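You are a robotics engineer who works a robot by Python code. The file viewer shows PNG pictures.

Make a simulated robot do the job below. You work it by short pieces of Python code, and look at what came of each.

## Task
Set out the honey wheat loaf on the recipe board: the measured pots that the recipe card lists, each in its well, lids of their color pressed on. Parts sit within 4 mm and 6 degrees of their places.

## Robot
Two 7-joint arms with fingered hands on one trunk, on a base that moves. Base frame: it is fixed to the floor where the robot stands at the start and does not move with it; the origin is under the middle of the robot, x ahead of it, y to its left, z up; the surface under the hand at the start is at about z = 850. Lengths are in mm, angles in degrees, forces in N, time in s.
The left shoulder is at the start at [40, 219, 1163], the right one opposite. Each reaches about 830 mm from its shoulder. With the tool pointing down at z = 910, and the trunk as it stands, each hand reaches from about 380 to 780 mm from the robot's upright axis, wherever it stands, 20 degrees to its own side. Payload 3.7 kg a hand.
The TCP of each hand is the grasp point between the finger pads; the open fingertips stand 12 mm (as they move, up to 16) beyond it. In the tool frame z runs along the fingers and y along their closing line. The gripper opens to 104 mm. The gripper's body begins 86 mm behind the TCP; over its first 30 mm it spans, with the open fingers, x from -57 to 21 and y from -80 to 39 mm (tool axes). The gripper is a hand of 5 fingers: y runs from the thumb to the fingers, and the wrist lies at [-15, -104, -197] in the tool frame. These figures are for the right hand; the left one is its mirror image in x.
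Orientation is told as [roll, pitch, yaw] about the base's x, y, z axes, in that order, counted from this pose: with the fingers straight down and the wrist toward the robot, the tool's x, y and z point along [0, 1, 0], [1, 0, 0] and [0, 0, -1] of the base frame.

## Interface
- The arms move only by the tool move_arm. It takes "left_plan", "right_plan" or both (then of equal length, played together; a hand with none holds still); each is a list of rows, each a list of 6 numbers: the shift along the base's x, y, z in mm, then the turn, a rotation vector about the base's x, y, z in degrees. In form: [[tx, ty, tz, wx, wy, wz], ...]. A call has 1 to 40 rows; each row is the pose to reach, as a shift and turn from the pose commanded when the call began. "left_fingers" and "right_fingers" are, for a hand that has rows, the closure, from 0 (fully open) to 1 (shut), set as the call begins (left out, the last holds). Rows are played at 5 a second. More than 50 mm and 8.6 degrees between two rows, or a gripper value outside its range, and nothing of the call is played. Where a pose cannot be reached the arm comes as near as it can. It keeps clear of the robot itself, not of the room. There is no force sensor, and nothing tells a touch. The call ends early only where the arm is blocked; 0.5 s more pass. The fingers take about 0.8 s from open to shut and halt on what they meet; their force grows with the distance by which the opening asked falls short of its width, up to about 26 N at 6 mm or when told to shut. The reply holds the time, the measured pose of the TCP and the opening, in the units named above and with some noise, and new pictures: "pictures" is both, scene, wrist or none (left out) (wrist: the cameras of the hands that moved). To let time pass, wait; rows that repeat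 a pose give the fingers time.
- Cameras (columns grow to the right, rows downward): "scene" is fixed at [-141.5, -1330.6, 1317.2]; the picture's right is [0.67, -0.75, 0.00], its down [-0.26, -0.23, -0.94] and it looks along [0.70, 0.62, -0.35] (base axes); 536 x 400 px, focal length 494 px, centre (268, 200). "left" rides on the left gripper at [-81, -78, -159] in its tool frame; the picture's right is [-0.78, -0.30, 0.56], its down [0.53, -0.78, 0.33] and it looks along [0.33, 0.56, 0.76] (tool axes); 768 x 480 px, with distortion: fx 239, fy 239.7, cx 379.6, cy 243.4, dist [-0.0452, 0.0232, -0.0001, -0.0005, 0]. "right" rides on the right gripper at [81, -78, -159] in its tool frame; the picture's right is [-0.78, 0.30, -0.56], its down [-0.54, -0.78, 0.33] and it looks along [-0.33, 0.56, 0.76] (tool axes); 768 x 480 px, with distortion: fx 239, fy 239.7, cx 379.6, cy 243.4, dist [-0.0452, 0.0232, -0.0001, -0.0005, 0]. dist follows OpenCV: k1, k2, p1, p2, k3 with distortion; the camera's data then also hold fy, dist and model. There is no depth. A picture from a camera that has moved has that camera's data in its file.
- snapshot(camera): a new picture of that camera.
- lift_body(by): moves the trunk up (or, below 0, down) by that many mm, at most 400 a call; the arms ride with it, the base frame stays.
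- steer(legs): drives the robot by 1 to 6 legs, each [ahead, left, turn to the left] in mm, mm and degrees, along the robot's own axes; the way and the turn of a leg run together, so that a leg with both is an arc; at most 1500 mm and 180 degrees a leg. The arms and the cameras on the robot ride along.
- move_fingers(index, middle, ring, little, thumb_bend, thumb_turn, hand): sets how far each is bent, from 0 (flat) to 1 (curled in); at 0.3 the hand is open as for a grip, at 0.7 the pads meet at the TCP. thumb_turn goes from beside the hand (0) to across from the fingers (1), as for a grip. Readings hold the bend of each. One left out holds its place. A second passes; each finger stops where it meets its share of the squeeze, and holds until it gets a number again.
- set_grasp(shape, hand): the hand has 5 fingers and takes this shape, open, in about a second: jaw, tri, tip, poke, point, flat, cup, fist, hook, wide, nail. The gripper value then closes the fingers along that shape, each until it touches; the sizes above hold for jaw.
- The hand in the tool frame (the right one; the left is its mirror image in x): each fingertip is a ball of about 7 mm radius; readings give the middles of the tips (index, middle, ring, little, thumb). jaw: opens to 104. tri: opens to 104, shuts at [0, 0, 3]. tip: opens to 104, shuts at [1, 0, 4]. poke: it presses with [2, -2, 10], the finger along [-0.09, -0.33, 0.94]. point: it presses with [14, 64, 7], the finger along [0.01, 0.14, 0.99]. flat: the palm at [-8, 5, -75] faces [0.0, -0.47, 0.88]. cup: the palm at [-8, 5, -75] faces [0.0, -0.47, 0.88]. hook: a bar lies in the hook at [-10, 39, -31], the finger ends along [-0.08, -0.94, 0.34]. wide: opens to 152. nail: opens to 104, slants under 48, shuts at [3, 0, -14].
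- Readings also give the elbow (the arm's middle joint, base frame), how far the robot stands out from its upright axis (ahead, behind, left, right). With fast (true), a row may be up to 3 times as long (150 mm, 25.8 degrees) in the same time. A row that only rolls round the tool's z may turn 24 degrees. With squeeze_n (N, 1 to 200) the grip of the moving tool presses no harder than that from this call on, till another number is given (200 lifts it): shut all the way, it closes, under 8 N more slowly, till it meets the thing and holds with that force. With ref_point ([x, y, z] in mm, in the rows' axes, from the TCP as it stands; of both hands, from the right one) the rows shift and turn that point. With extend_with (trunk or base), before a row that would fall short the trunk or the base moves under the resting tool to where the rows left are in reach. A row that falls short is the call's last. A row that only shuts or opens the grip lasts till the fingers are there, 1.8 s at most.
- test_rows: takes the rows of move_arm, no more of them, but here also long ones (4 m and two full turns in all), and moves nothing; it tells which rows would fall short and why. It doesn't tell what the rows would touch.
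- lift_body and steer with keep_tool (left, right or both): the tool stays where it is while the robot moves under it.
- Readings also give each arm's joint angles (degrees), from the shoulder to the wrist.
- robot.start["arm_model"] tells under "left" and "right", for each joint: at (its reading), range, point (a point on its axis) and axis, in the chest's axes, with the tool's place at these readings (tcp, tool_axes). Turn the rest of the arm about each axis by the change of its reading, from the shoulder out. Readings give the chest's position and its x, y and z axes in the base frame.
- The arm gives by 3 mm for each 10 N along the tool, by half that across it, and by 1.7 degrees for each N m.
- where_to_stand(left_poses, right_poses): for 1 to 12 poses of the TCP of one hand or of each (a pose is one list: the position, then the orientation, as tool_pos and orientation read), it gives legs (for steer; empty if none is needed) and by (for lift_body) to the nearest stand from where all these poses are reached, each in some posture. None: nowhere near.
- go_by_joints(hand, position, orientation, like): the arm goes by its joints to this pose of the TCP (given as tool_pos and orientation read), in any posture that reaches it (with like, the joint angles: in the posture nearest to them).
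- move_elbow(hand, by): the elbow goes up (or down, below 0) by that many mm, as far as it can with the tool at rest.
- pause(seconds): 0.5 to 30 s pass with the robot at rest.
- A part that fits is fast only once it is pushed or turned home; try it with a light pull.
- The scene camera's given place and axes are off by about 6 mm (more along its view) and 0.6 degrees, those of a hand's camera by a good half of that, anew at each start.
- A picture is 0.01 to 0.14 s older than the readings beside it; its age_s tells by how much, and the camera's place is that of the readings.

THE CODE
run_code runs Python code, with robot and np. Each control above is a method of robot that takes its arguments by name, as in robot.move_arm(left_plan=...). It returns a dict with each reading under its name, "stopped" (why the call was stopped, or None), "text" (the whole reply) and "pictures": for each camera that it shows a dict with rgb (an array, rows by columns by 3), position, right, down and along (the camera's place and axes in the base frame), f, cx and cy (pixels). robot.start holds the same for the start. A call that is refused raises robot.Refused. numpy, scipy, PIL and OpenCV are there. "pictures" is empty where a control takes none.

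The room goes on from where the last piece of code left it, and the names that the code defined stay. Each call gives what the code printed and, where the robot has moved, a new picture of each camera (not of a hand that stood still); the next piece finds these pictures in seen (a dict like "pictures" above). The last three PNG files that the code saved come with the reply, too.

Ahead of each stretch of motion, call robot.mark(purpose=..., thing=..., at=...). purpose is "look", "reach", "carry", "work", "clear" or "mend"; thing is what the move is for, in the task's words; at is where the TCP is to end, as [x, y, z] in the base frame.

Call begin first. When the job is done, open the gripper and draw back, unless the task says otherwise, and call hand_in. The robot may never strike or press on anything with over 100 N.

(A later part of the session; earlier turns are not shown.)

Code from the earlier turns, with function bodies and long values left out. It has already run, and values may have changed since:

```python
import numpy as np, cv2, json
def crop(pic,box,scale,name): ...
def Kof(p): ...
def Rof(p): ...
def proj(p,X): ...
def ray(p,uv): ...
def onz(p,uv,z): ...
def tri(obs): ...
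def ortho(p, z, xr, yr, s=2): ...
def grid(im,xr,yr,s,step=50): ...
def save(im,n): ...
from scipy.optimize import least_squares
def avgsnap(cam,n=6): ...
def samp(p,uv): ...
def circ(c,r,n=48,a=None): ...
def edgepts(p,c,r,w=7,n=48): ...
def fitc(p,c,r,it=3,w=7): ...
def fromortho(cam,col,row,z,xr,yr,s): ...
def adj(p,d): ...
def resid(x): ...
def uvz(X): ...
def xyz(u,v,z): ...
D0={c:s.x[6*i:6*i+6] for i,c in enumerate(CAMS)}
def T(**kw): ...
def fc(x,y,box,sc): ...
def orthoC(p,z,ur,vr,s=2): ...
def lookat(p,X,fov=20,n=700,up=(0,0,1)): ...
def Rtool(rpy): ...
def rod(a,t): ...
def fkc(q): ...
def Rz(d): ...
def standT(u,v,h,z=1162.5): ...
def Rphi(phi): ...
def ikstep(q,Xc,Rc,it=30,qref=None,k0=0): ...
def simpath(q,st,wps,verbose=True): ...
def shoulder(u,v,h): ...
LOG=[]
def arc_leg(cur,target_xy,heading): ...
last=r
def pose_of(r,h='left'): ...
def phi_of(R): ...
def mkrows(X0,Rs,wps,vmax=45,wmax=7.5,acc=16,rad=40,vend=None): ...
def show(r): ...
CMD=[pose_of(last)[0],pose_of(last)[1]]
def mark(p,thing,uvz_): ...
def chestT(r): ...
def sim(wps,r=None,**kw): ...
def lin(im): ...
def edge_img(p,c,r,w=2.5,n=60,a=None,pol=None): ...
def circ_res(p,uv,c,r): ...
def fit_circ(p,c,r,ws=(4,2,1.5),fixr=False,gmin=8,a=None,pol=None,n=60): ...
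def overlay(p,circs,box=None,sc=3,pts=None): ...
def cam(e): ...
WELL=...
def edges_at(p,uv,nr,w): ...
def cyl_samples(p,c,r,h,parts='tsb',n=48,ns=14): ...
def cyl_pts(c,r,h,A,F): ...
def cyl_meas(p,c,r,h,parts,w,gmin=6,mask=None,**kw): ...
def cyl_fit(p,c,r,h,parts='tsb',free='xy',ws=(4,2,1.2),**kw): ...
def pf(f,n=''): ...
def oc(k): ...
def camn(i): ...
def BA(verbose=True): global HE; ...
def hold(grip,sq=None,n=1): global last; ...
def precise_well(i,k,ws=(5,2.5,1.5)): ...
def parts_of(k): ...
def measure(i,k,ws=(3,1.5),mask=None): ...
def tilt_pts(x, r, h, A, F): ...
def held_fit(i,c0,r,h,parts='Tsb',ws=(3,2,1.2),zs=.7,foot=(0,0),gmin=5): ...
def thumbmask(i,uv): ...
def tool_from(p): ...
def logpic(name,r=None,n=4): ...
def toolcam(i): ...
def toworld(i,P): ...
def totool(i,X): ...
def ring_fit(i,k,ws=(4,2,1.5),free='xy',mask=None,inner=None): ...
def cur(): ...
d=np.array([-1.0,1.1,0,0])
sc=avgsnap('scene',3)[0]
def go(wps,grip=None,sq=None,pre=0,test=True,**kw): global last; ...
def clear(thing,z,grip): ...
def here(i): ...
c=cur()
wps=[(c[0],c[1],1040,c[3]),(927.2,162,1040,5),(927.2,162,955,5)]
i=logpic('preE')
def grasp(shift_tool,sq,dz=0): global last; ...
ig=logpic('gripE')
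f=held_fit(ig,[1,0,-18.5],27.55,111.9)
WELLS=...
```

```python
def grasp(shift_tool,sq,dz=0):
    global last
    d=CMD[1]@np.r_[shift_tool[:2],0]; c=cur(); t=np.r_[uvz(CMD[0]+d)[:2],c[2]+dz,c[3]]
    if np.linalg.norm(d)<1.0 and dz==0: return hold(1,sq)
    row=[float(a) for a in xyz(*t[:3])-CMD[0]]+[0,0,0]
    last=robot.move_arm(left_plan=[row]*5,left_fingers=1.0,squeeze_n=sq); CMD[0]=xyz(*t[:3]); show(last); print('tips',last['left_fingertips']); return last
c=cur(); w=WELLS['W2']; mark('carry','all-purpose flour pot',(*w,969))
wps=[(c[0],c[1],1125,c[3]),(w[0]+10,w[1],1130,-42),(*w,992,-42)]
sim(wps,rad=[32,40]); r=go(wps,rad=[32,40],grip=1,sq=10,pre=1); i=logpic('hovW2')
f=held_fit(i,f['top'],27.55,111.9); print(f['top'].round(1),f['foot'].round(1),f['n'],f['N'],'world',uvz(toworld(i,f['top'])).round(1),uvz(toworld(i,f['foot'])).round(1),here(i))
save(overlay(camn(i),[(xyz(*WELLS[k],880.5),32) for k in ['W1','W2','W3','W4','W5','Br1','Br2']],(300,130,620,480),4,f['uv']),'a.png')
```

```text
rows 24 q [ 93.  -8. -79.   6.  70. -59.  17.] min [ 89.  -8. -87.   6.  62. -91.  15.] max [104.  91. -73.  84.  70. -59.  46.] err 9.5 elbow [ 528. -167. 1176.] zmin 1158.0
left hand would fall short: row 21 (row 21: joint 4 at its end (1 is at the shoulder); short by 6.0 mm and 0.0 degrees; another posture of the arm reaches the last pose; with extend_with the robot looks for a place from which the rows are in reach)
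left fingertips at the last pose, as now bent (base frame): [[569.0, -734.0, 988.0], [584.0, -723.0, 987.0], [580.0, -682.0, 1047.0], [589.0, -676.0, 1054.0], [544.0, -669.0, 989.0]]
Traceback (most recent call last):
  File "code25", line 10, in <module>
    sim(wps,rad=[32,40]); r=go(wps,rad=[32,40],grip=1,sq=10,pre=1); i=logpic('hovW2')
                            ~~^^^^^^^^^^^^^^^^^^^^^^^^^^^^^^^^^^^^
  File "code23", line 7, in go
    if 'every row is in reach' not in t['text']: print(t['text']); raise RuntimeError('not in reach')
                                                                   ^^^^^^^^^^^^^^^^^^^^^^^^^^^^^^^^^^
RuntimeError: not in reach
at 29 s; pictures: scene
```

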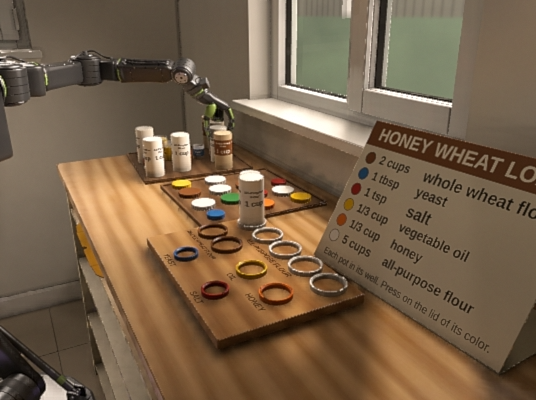

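```python
wps=[(c[0],c[1],1118,c[3]),(790,-90,1100,-20),(680,-370,1040,-42),(690,-466,1010,-45),(*w,1000,-45),(*w,992,-45)]
rad=[30,100,60,35,8]
sim(wps,rad=rad); r=go(wps,rad=rad,grip=1,sq=10,pre=1,vend=10); i=logpic('hovW2')
f=held_fit(i,f['top'],27.55,111.9); print(f['top'].round(1),f['foot'].round(1),f['n'],f['N'],'world',uvz(toworld(i,f['top'])).round(1),uvz(toworld(i,f['foot'])).round(1),here(i))
save(overlay(camn(i),[(xyz(*WELLS[k],880.5),32) for k in ['W1','W2','W3','W4','W5','Br1','Br2']],(300,130,620,480),4,f['uv']),'a.png')
```

```text
rows 24 q [ 90.   5. -80.  32.  65. -62.  27.] min [ 89.   5. -87.  32.  61. -91.  27.] max [103.  91. -74. 105.  68. -62.  60.] err 0.0 elbow [ 581. -119. 1163.] zmin 1158.0
t 35.6 stop None uvz [ 765.  -468.4  991.9] phi -44.9 rp [0.0, 0.2] w 46.1 q [90.6, 7.3, -82.3, 35.5, 66.8, -62.0, 29.3] elbow [ 586. -110. 1168.] chest z 1161.0
[  2.6  -2.7 -16. ] [-2.  -2.5 95.9] 67 76 world [ 765.1 -465.1 1008.9] [ 761.8 -468.   896.9] [ 765.1 -468.7  992.8  -45. ]
at 36 s; pictures: scene, left, a.png
```

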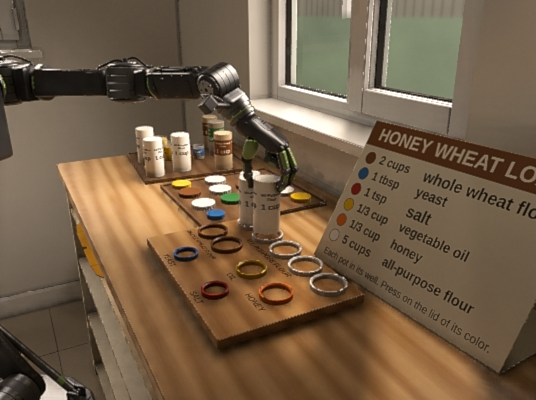

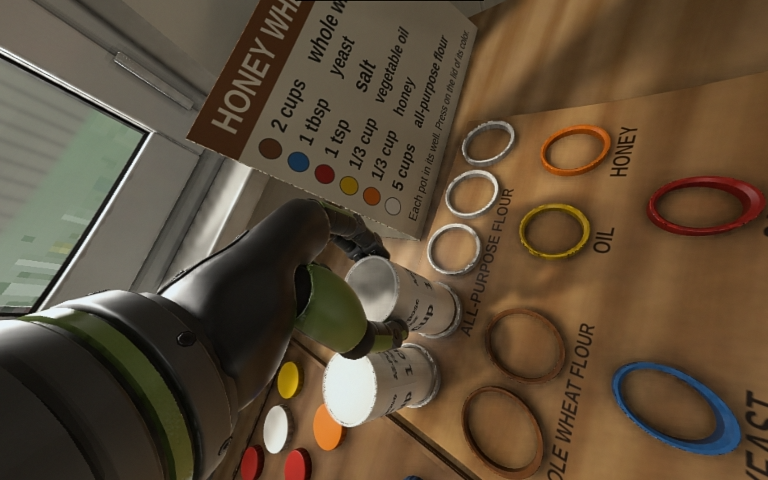

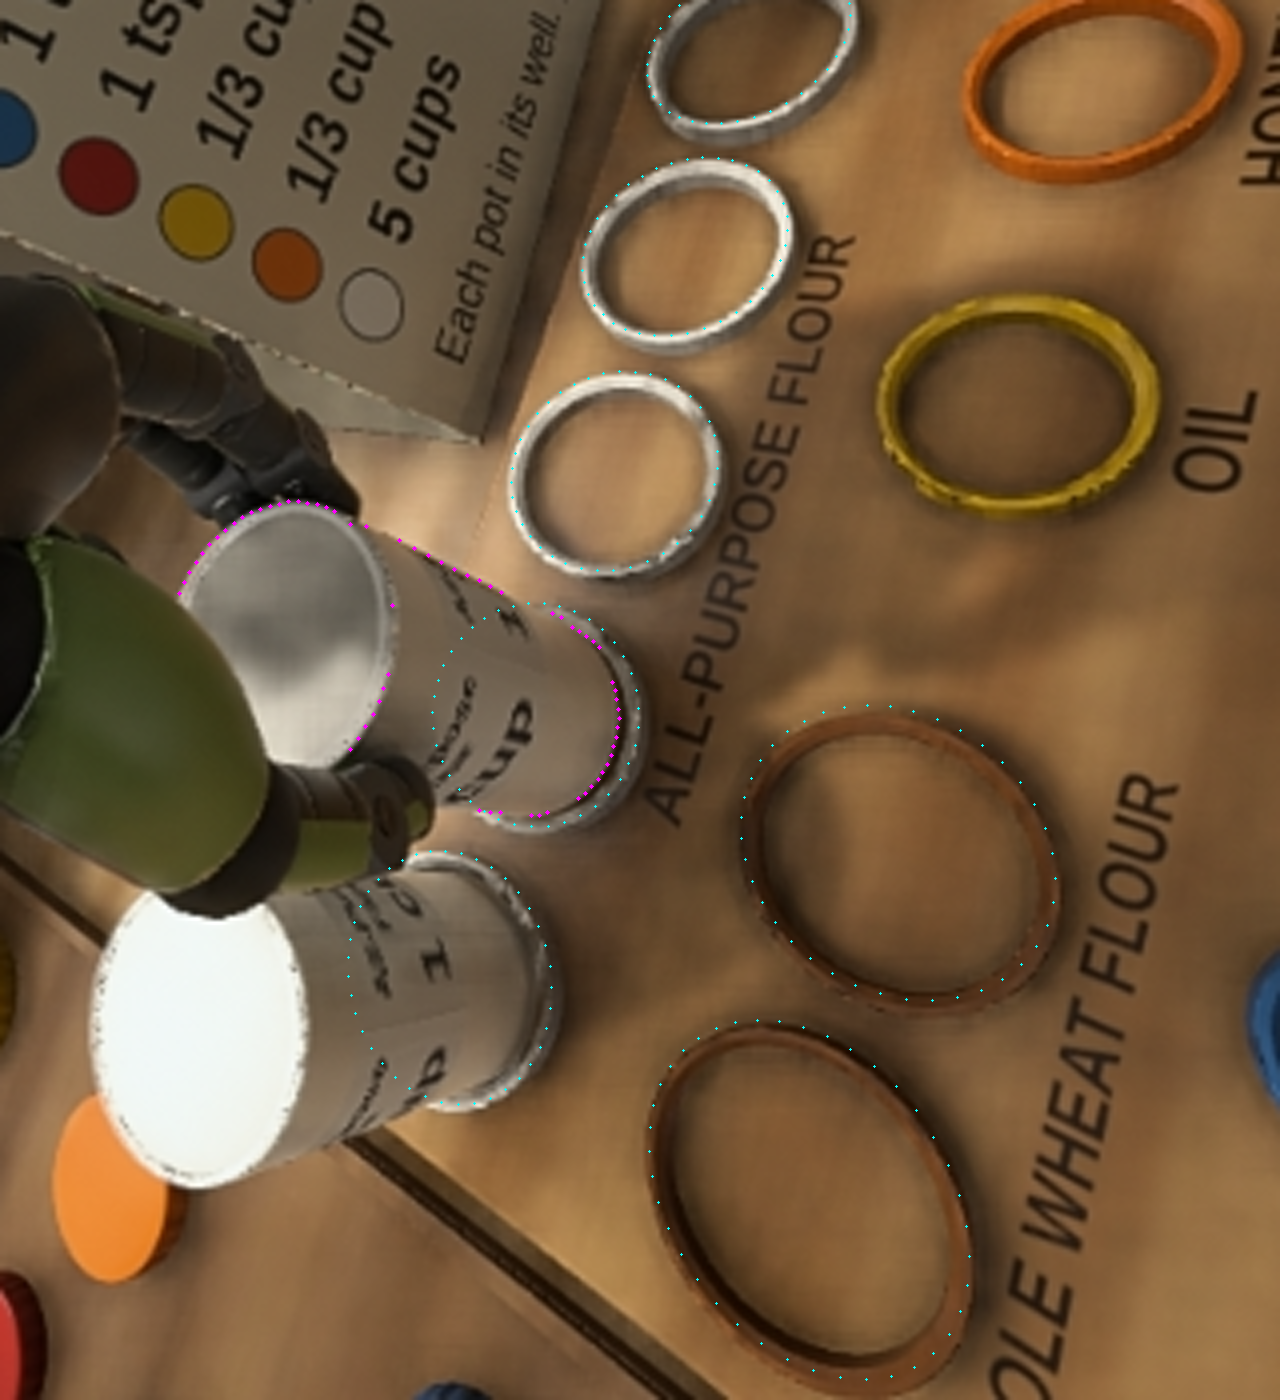

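```python
print(last['left_fingertips'],last['left_bend'])
i=len(LOG)-1
f1=cyl_fit(camn(i),xyz(767,-391.5,987),27.55,100,'Ts','xyz',mask=lambda A,F,uv:~thumbmask(i,uv)); pf(f1,'W1 pot')
f2=cyl_fit(camn(i),xyz(767,-391.5,987),27.55,100,'T','xyz',mask=lambda A,F,uv:~thumbmask(i,uv)); pf(f2,'W1 pot')
# photometric ring fit: regions are rendered, their colours solved linearly
from scipy.ndimage import gaussian_filter
def ring_photo(p,c,ro,ri,h=8,ch=3,free=('x','y'),mask=None,SS=4,verbose=False):
    uv=np.vstack([proj(p,circ(c,ro+4)),proj(p,circ(np.array(c)-[0,0,h],ro+4))]); H,W_=p['rgb'].shape[:2]
    x0,y0=np.maximum(np.floor(uv.min(0)).astype(int)-2,0); x1,y1=np.minimum(np.ceil(uv.max(0)).astype(int)+3,[W_,H])
    gx,gy=np.meshgrid(x0-.5+(np.arange((x1-x0)*SS)+.5)/SS,y0-.5+(np.arange((y1-y0)*SS)+.5)/SS)
    V=ray(p,np.stack([gx.ravel(),gy.ravel()],1)); sl=V[:,:2]/V[:,2:]; o=p['position']; sh=gx.shape
    img=p['rgb'][y0:y1,x0:x1].reshape(-1,3).astype(float); soft=np.linalg.norm(c-o)/239/SS*.7
    def down(a): return gaussian_filter(a.reshape(sh[0]//SS,SS,sh[1]//SS,SS).mean((1,3)),.55).ravel()
    def rho(g,z): d=o[:2]+sl*(z-o[2])-[g['x'],g['y']]; return np.hypot(d[:,0],d[:,1]),d
    st=lambda t:np.clip(t/soft/2+.5,0,1)
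    g0=dict(x=c[0],y=c[1],z=c[2],ro=ro,ri=ri,h=h,ch=ch)
    r0,d0=rho(g0,c[2]-h/2); an=np.arctan2(down(d0[:,1]),down(d0[:,0])); rr=down(r0)
    sel=(rr<ro+5+h*.5*np.hypot(*sl.mean(0)))&(rr>ri-5-h*.5*np.hypot(*sl.mean(0)))
    if mask is not None:
        px,py=np.meshgrid(np.arange(x0,x1),np.arange(y0,y1)); sel&=mask(np.stack([px.ravel(),py.ravel()],1).astype(float))
    B=np.stack([np.ones_like(an)]+[fn(k*an) for k in(1,2,3) for fn in(np.cos,np.sin)],1)
    def res(v):
        g=dict(g0); g.update(zip(free,v)); rt,_=rho(g,g['z']); rc,_=rho(g,g['z']-g['ch']); rb,_=rho(g,g['z']-g['h'])
        top_in=st(g['ri']+g['ch']-rt); top_out=st(rt-g['ro']); rmin=np.minimum(rt,rb)
        wallo=top_out*st(g['ro']-rb); out=top_out-wallo; flat=1-top_in-top_out
        cin=st(g['ri']-rc); cham=top_in*(1-cin); fl=top_in*cin*st(g['ri']-rb); walli=top_in*cin-fl
        regs=[out,out*np.exp(-np.clip(rb-g['ro'],0,None)/2.5),wallo,flat+cham,flat,walli,fl,fl*np.exp(-np.clip(g['ri']-rb,0,None)/2.5)]
        M=np.hstack([down(a)[sel,None]*(B[sel] if j in(0,3,6) else B[sel,:3]) for j,a in enumerate(regs)])
        co=np.linalg.solve(M.T@M+1e-2*np.eye(M.shape[1]),M.T@img[sel]); return (M@co-img[sel]).ravel()
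    s=least_squares(res,[g0[k] for k in free],diff_step=None,x_scale=1,method='trf',jac=lambda v:np.stack([(res(v+e_)-res(v-e_))/.3 for e_ in np.eye(len(v))*.15],1),max_nfev=12,xtol=1e-5)
    g=dict(g0); g.update(zip(free,s.x)); g['rms']=np.sqrt(np.mean(s.fun**2)); g['uv']=uvz([g['x'],g['y'],g['z']]); return g
def pg(g,n=''): print(n,g['uv'].round(1),{k:round(float(g[k]),1) for k in('ro','ri','h','ch','rms')})
import time; t0=time.time()
for j in (6,i):
    for k,ro in [('W3',32),('W4',32),('Br1',32),('Br2',32),('oil',28.8),('honey',28.8),('yeast',24)]:
        pg(ring_photo(camn(j),xyz(*WELLS[k],880.5),ro,ro-3.8,free=('x','y','ro','ri','h')),f'{j} {k}')
print(time.time()-t0)
```

```text
[[-7.6, 27.3, 4.5], [8.2, 28.9, 3.5], [24.5, -4.9, -65.6], [36.7, -6.2, -70.0], [0.3, -34.2, 2.6]] [0.54, 0.53, 1.0, 1.0, 0.52, 1.0]
W1 pot (array([ 767. , -391.5,  989.7]), 'r', 27.55, 'h', 100, 'n', 33, 39, 'e', np.float64(0.2))
W1 pot (array([ 767. , -391.5,  989.6]), 'r', 27.55, 'h', 100, 'n', 27, 27, 'e', np.float64(0.09))
6 W3 [ 766.7 -545.6  880.5] {'ro': 32.6, 'ri': 28.8, 'h': 10.1, 'ch': 3.0, 'rms': 11.3}
6 W4 [ 765.4 -622.5  880.5] {'ro': 32.9, 'ri': 28.7, 'h': 10.0, 'ch': 3.0, 'rms': 12.0}
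6 Br1 [ 673.7 -391.1  880.5] {'ro': 31.8, 'ri': 28.6, 'h': 3.6, 'ch': 3.0, 'rms': 6.7}
6 Br2 [ 672.5 -467.3  880.5] {'ro': 31.7, 'ri': 28.6, 'h': 8.4, 'ch': 3.0, 'rms': 5.3}
6 oil [ 670.9 -584.7  880.5] {'ro': 29.4, 'ri': 25.0, 'h': 8.0, 'ch': 3.0, 'rms': 9.3}
6 honey [ 669.5 -680.5  880.5] {'ro': 29.6, 'ri': 25.1, 'h': 10.1, 'ch': 3.0, 'rms': 9.0}
6 yeast [ 585.8 -466.   880.5] {'ro': 24.1, 'ri': 20.0, 'h': 10.6, 'ch': 3.0, 'rms': 6.2}
11 W3 [ 765.4 -544.2  880.5] {'ro': 32.5, 'ri': 28.3, 'h': 3.2, 'ch': 3.0, 'rms': 11.7}
11 W4 [ 763.9 -621.4  880.5] {'ro': 32.6, 'ri': 28.7, 'h': 3.1, 'ch': 3.0, 'rms': 10.7}
11 Br1 [ 672.7 -390.7  880.5] {'ro': 32.7, 'ri': 27.6, 'h': 3.3, 'ch': 3.0, 'rms': 6.8}
11 Br2 [ 671.2 -466.2  880.5] {'ro': 31.9, 'ri': 28.2, 'h': 8.0, 'ch': 3.0, 'rms': 6.0}
11 oil [ 669.5 -583.3  880.5] {'ro': 29.2, 'ri': 25.0, 'h': 7.6, 'ch': 3.0, 'rms': 7.4}
11 honey [ 667.8 -679.3  880.5] {'ro': 29.5, 'ri': 25.0, 'h': 8.2, 'ch': 3.0, 'rms': 6.9}
11 yeast [ 585.2 -465.4  880.5] {'ro': 24.2, 'ri': 19.6, 'h': 2.1, 'ch': 3.0, 'rms': 8.8}
85.20977210998535
at 36 s; pictures: none, as the robot has not moved
```

```python
POT={'W1':(767.0,-391.5,989.7)}
c=cur(); d=np.array([4.3,0.7,0,0])
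r=go([c+d+[0,0,-5,0],c+d+[0,0,-21.5,0]],acc=6,vend=4,rad=2); i=logpic('setW2'); print(here(i),uvz(CMD[0]).round(1))
f=held_fit(i,f['top'],27.55,111.9,parts='Ts'); print(f['top'].round(1),f['foot'].round(1),uvz(toworld(i,f['top'])).round(1),uvz(toworld(i,f['foot'])).round(1))
def both(i,u,v,z,fov=26,fs=10,name='a.png'):
    sc=avgsnap('scene',3)[0]
    save(np.hstack([lookat(camn(i),xyz(u,v,z),fov,600)['rgb'],lookat(adj(sc,D0['scene']),xyz(u,v,z+25),fs,600)['rgb']]),name)
both(i,*WELLS['W2'],900)
```

```text
t 36.7 stop None uvz [ 768.4 -469.   973.7] phi -45.2 rp [0.0, 0.1] w 46.0 q [88.7, 7.0, -82.1, 34.2, 66.1, -59.9, 28.7] elbow [ 585. -114. 1157.] chest z 1161.4
[ 767.3 -469.7  973.7  -45.1] [ 770.8 -467.8  970.5]
[  1.6  -3.9 -18.5] [-2.8 -5.5 93.4] [ 765.7 -465.8  992.1] [ 761.5 -467.6  880.2]
at 37 s; pictures: scene, left, a.png
```

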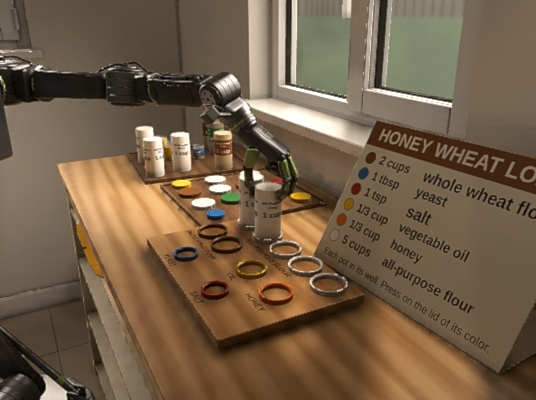

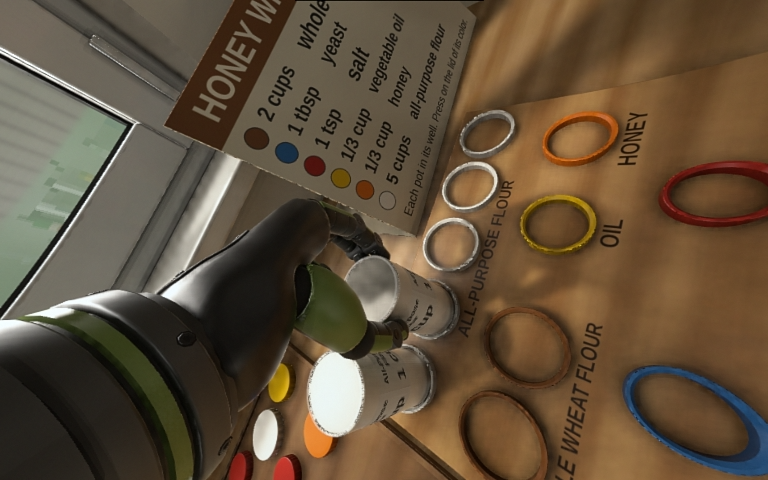

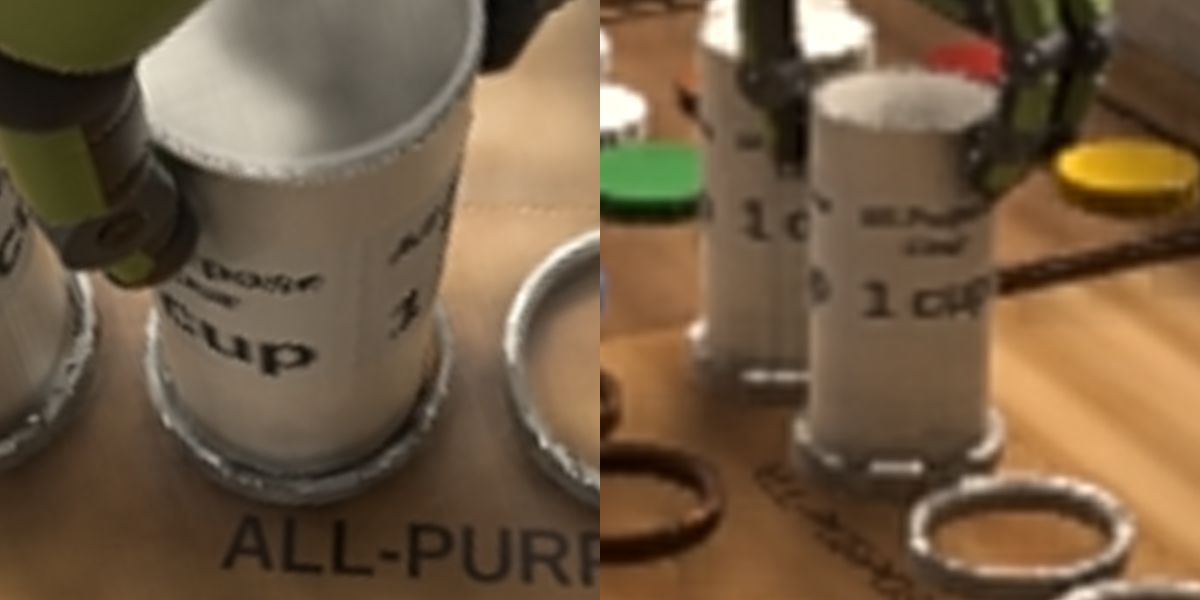

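```python
def prefit(k,i=None):
    i=len(LOG)-1 if i is None else i
    f=cyl_fit(camn(i),*oc(k),'tsb','xy',mask=lambda A,F,uv:~thumbmask(i,uv)); pf(f,k); t=totool(i,f['c']); print('in tool',t.round(1),here(i)); return t
c=cur(); mark('clear','all-purpose flour pot',c)
hold(0.27); i=logpic('relW2'); print(here(i))
f=cyl_fit(camn(i),xyz(766,-468,989.7),27.55,100,'T','xyz',mask=lambda A,F,uv:~thumbmask(i,uv)); pf(f,'placed')
assert f['c'][2]<993
mark('reach','whole wheat flour pot',(969.6,340.4,955))
wps=[(c[0]-3,c[1],1035,c[3]),(969.6,341,1035,22),(969.6,341,955,22)]
sim(wps,rad=[28,35]); r=go(wps,rad=[28,35],vend=12); i=logpic('preH'); t=prefit('potH')
```

```text
t 38.2 stop None uvz [ 769.7 -467.2  972.7] phi -44.9 rp [0.0, 0.2] w 75.9 q [88.6, 7.0, -82.2, 34.1, 66.1, -59.9, 28.7] elbow [ 585. -116. 1156.] chest z 1160.9
tips [[-8.7, 45.2, 4.0], [9.0, 44.5, 4.4], [25.8, -7.2, -56.3], [36.4, -7.8, -63.8], [-0.2, -46.0, 2.5]]
[ 769.5 -467.7  969.8  -45.1]
placed (array([ 766.5, -466.9,  987.5]), 'r', 27.55, 'h', 100, 'n', 22, 26, 'e', np.float64(0.2))
rows 26 q [ 86.  89. -88.  47.  75. -55.  29.] min [ 86.   6. -88.  32.  62. -79.  25.] max [ 96.  91. -79.  93.  75. -55.  54.] err 0.0 elbow [ 574.  302. 1160.] zmin 1160.0
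t 44.5 stop None uvz [969.  340.6 954.8] phi 22.2 rp [-0.2, 0.1] w 75.9 q [78.7, 89.2, -80.2, 48.1, 74.0, -55.3, 29.3] elbow [ 574.  301. 1160.] chest z 1160.2
potH (array([969.7, 344. , 972.7]), 'r', np.float64(27.55), 'h', np.float64(111.9), 'n', 42, 52, 'e', np.float64(0.09))
in tool [  1.8   2.6 -16.4] [968.  341.3 956.3  22.1]
at 44 s; pictures: scene, left
```

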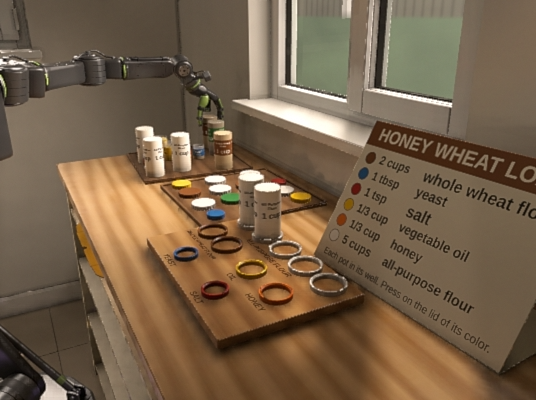

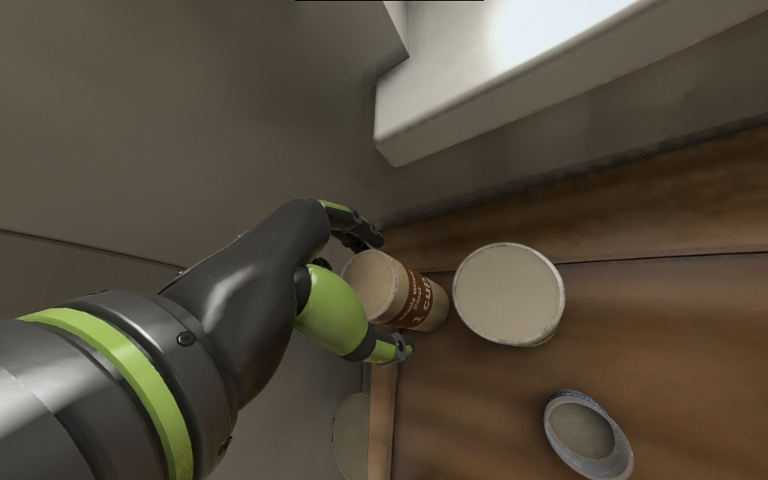

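```python
def grasp(shift_tool,v,sq=20,dz=0,n=4):
    global last
    d=CMD[1]@np.r_[shift_tool[:2],0]; c=cur(); t=np.r_[uvz(CMD[0]+d)[:2],c[2]+dz,c[3]]
    if np.linalg.norm(d)<1.0 and abs(dz)<.8: return hold(v,sq)
    row=[float(a) for a in xyz(*t[:3])-CMD[0]]+[0,0,0]
    last=robot.move_arm(left_plan=[row]*n,left_fingers=float(v),squeeze_n=sq); CMD[0]=xyz(*t[:3]); show(last); print('tips',last['left_fingertips']); return last
def hfit(i,c0,r_=27.55,h=111.9,**kw):
    f=held_fit(i,c0,r_,h,**kw); f['tw']=uvz(toworld(i,f['top'])); f['fw']=uvz(toworld(i,f['foot']))
    print('top',f['top'].round(1),'foot',f['foot'].round(1),f['n'],f['N'],'world',f['tw'].round(1),f['fw'].round(1),'hand',here(i)); return f
grasp([.8,2.4],0.555,20,dz=-1.5); ig=logpic('gripH'); f=hfit(ig,[1,0,-18.5]); print(last['left_width'])
c=cur(); w=WELLS['Br1']; mark('carry','whole wheat flour pot',(*w,970))
wps=[(c[0],c[1],1118,c[3]),(790,-40,1100,-15),(w[0],w[1],1040,-40),(*w,992,-40)]
rad=[30,100,35]
assert 44<last['left_width']<54
sim(wps,rad=rad); r=go(wps,rad=rad,vend=10); i=logpic('hovBr1'); print(last['left_fingertips']); f=hfit(i,f['top'])
save(overlay(camn(i),[(xyz(*WELLS[k],880.5),32) for k in WELLS],(300,100,680,430),3.5,f['uv']),'a.png')
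```

```text
t 45.8 stop None uvz [969.2 342.4 954.1] phi 22.2 rp [-0.2, 0.1] w 46.2 q [78.6, 88.6, -80.2, 46.7, 74.5, -54.9, 28.4] elbow [ 573.  303. 1159.] chest z 1160.2
tips [[-9.4, 32.2, 4.1], [8.6, 32.2, 4.0], [23.9, -7.1, -61.0], [36.4, -8.0, -67.2], [0.7, -30.5, 2.7]]
top [ -0.1   0.2 -21.6] foot [ 0.8  1.3 90.3] 80 86 world [971.8 341.1 975.7] [972.7 341.9 863.8] hand [971.6 341.1 954.1  22.1]
46.2
rows 26 q [ 87.  25. -80.  84.  54. -80.  61.] min [ 81.  25. -80.  39.  49. -94.  16.] max [103.  91. -64. 109.  72. -58.  63.] err 0.0 elbow [ 637.  -24. 1146.] zmin 1146.0
t 52.3 stop None uvz [ 671.5 -390.5  992.7] phi -39.6 rp [-0.1, 0.1] w 47.6 q [86.2, 26.1, -79.3, 85.1, 53.4, -80.5, 61.7] elbow [ 639.  -21. 1149.] chest z 1162.8
[[-9.4, 32.2, 4.1], [8.6, 32.2, 4.0], [26.9, -3.2, -64.5], [36.8, -6.6, -70.5], [-0.8, -33.0, 3.3]]
top [  0.4  -0.3 -21. ] foot [-0.6  0.5 90.9] 74 88 world [ 672.3 -391.1 1013.5] [ 672.4 -392.1  901.6] hand [ 672.2 -391.6  992.5  -39.6]
at 52 s; pictures: scene, left, a.png
```

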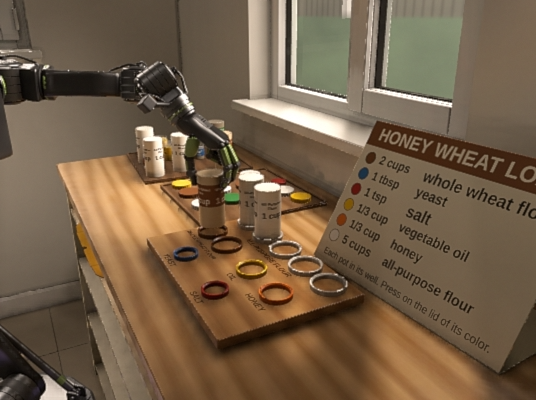

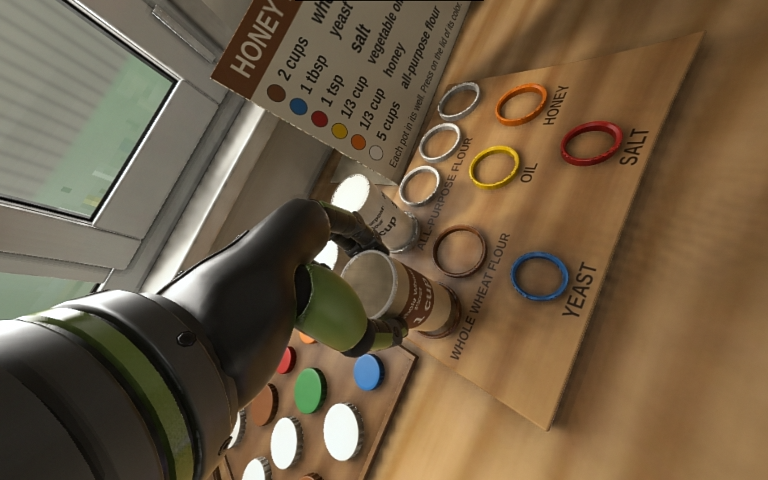

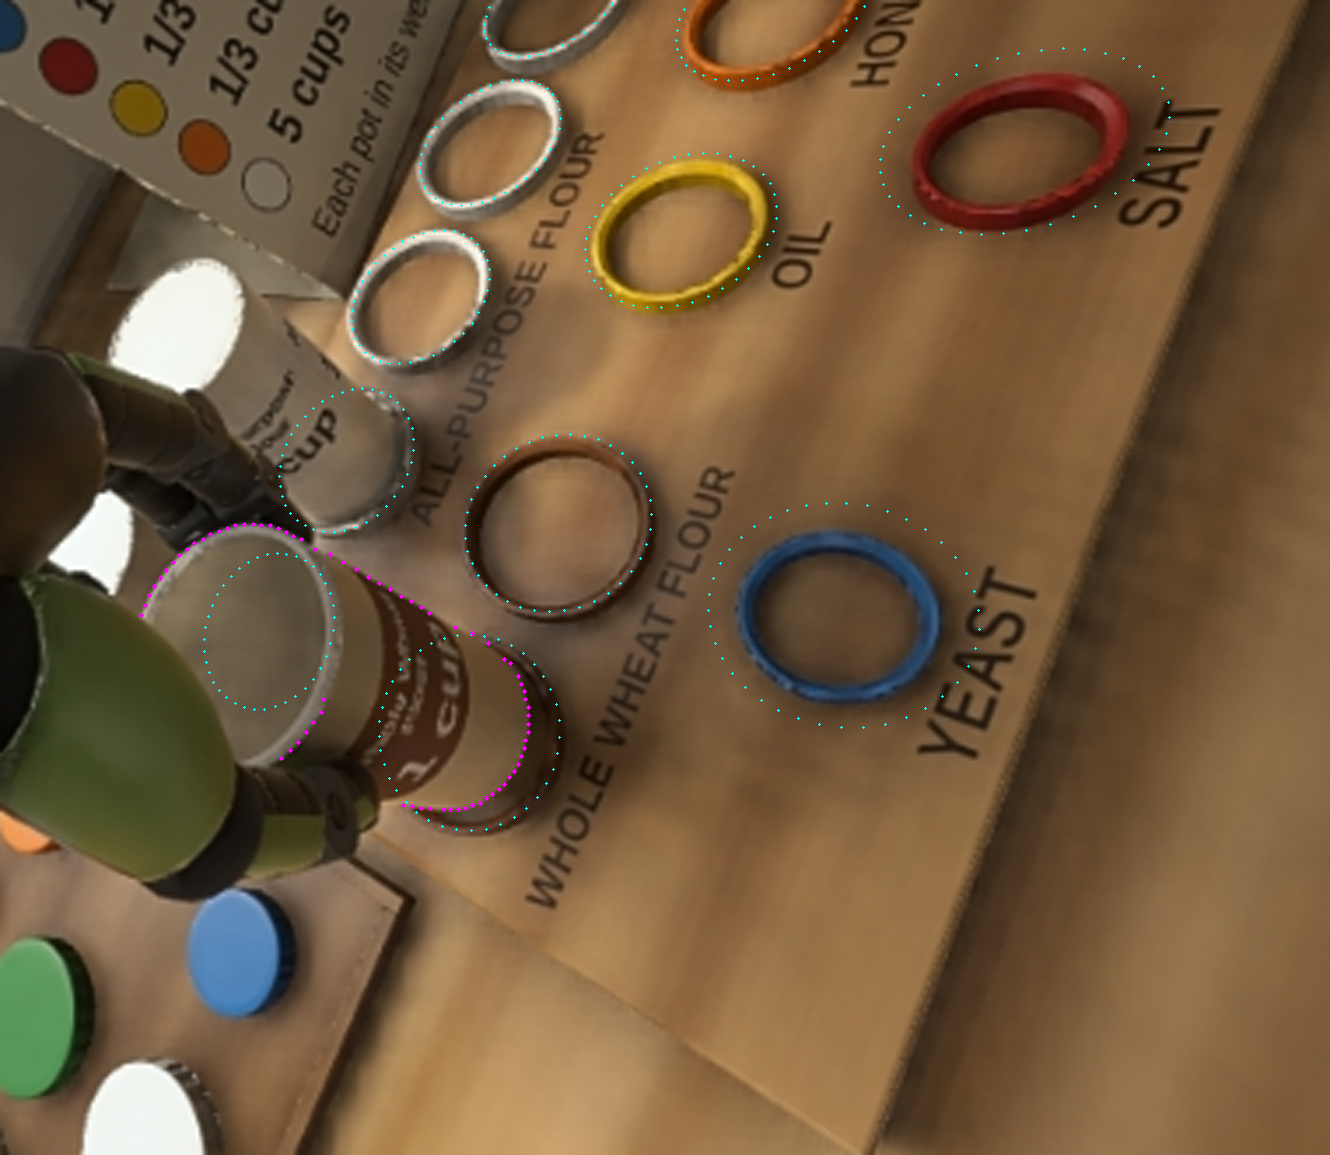

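```python
def lower(d,dz,name,f=None,**kw):
    c=cur(); d=np.array([d[0],d[1],0,0]); go([c+d+[0,0,-min(6,-dz/2),0],c+d+[0,0,dz,0]],acc=6,vend=4,rad=2); i=logpic(name); print('hand',here(i),'cmd',uvz(CMD[0]).round(1)); return i
i=lower((0.3,1.0),-22.5,'setBr1'); both(i,*WELLS['Br1'],900)
```

```text
t 53.3 stop None uvz [ 672.6 -391.3  968.9] phi -39.6 rp [0.0, 0.2] w 47.6 q [83.8, 26.5, -80.0, 85.6, 51.4, -78.9, 62.6] elbow [ 638.  -18. 1136.] chest z 1162.8
hand [ 672.1 -390.   969.1  -39.7] cmd [ 673.7 -390.   969.5]
at 53 s; pictures: scene, left, a.png
```

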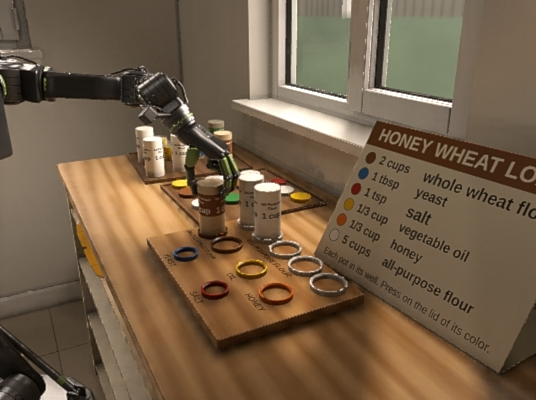

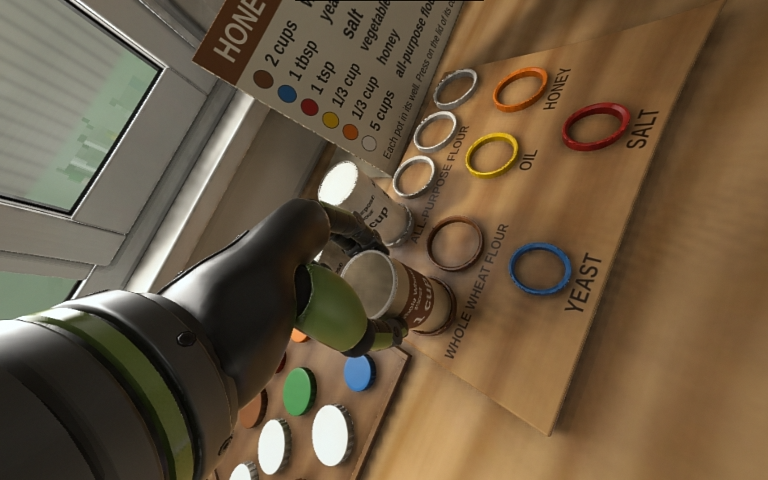

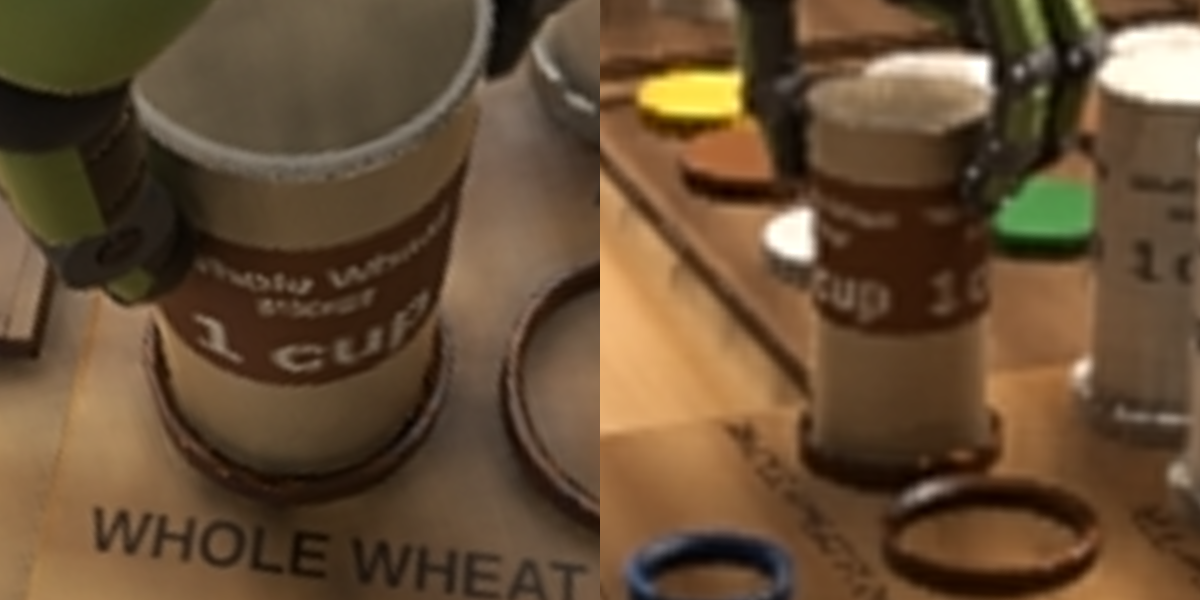

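```python
def release(thing,v,key,z=989,r_=27.55):
    c=cur(); mark('clear',thing,c); hold(v); i=logpic('rel'+key)
    f=cyl_fit(camn(i),xyz(*WELLS[key],z),r_,100,'T','xyz',mask=lambda A,F,uv:~thumbmask(i,uv)); pf(f,'placed'); print(here(i)); return c,f
c,f=release('whole wheat flour pot',.27,'Br1'); assert f['c'][2]<993
mark('reach','whole wheat flour pot',(907.5,82,955))
wps=[(c[0],c[1],1035,c[3]),(908.5,83,1035,0),(908.5,83,955,0)]
sim(wps,rad=[28,35]); r=go(wps,rad=[28,35],vend=12); i=logpic('preF'); t=prefit('potF')
```

```text
t 54.6 stop None uvz [ 673.  -389.5  970.3] phi -39.7 rp [0.0, 0.1] w 78.5 q [83.9, 26.5, -79.9, 85.5, 51.4, -78.9, 62.6] elbow [ 638.  -18. 1136.] chest z 1162.8
tips [[-9.3, 45.1, 4.3], [8.8, 45.1, 4.2], [25.6, -7.0, -55.5], [36.1, -8.6, -61.5], [0.7, -46.6, 2.9]]
placed (array([ 680.9, -388.9,  980.1]), 'r', 27.55, 'h', 100, 'n', 29, 31, 'e', np.float64(0.15))
[ 672.4 -389.8  969.7  -39.6]
rows 18 q [ 77.  86. -79.  89.  61. -64.  52.] min [ 77.  26. -79.  84.  53. -87.  47.] max [ 90.  86. -72. 103.  63. -64.  63.] err 0.0 elbow [ 583.  291. 1158.] zmin 1142.0
t 59.3 stop None uvz [906.9  83.2 953.8] phi 0.1 rp [0.2, 0.0] w 78.5 q [70.3, 86.0, -71.5, 88.8, 60.1, -64.1, 52.4] elbow [ 581.  287. 1159.] chest z 1166.2
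potF (array([908.5,  80.5, 972.7]), 'r', np.float64(27.55), 'h', np.float64(111.9), 'n', 44, 58, 'e', np.float64(0.25))
in tool [ -1.1  -0.2 -18.6] [9.087e+02 8.160e+01 9.541e+02 2.000e-01]
at 59 s; pictures: scene, left
```

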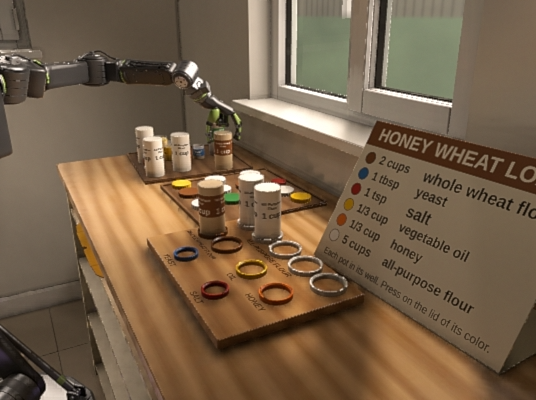

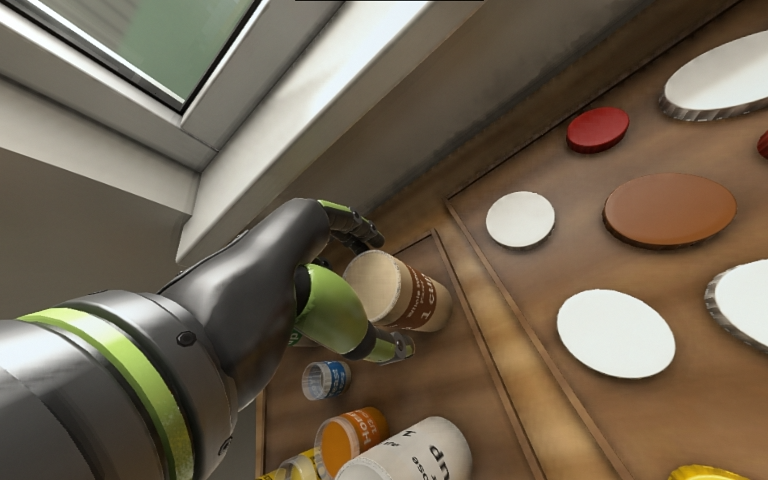

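```python
np.set_printoptions(suppress=True)
grasp([-2,-.2],0.555,20); ig=logpic('gripF'); f=hfit(ig,[.5,0,-19.5])
c=cur(); w=WELLS['Br2']; mark('carry','whole wheat flour pot',(*w,970))
wps=[(c[0],c[1],1118,c[3]),(w[0]+1,w[1],1125,-45),(w[0]+1,w[1],992,-45)]
rad=[40,30]
assert 44<last['left_width']<54
sim(wps,rad=rad); r=go(wps,rad=rad,vend=10); i=logpic('hovBr2'); print(last['left_fingertips']); f=hfit(i,f['top'])
save(overlay(camn(i),[(xyz(*WELLS[k],880.5),WELL[k][2]-.8) for k in WELLS],(300,100,680,430),3.5,f['uv']),'a.png')
p=camn(ig); save(np.hstack([lookat(p,xyz(880,227,885),14,500)['rgb'],lookat(p,xyz(815,199,895),16,500)['rgb']]),'b.png')
```

```text
t 60.6 stop None uvz [907.6  80.7 954.6] phi 0.1 rp [0.2, 0.0] w 45.9 q [70.4, 85.8, -71.4, 89.0, 60.0, -64.5, 52.6] elbow [ 583.  287. 1158.] chest z 1166.2
tips [[-8.8, 27.9, 4.0], [9.8, 30.7, 3.8], [24.9, -6.9, -59.1], [34.9, -7.9, -65.2], [0.0, -33.4, 2.8]]
top [  2.1  -1.5 -20.8] foot [ 2.   0.4 91.1] 73 86 world [906.2  80.8 975.7] [908.   81.1 863.8] hand [907.7  78.8 954.8   0.2]
rows 23 q [ 84.  10. -73.  61.  50. -75.  47.] min [ 72.   8. -73.  56.  50. -98.  40.] max [ 96.  86. -59.  94.  62. -67.  52.] err 0.0 elbow [ 598.  -95. 1137.] zmin 1137.0
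t 66.6 stop None uvz [ 671.3 -469.   991.8] phi -45.1 rp [-0.3, 0.0] w 47.1 q [82.4, 11.5, -71.4, 63.5, 48.6, -75.8, 47.6] elbow [ 598.  -94. 1137.] chest z 1172.4
[[-8.8, 27.9, 4.0], [7.3, 29.6, 3.6], [25.6, -6.4, -61.2], [36.0, -6.4, -66.4], [0.1, -35.0, 3.0]]
top [  2.5  -3.  -20.3] foot [-0.4 -2.5 91.6] 72 86 world [ 671.4 -465.5 1012.5] [ 669.5 -468.   900.6] hand [ 671.8 -469.4  992.2  -45.1]
at 67 s; pictures: scene, left, a.png, b.png
```

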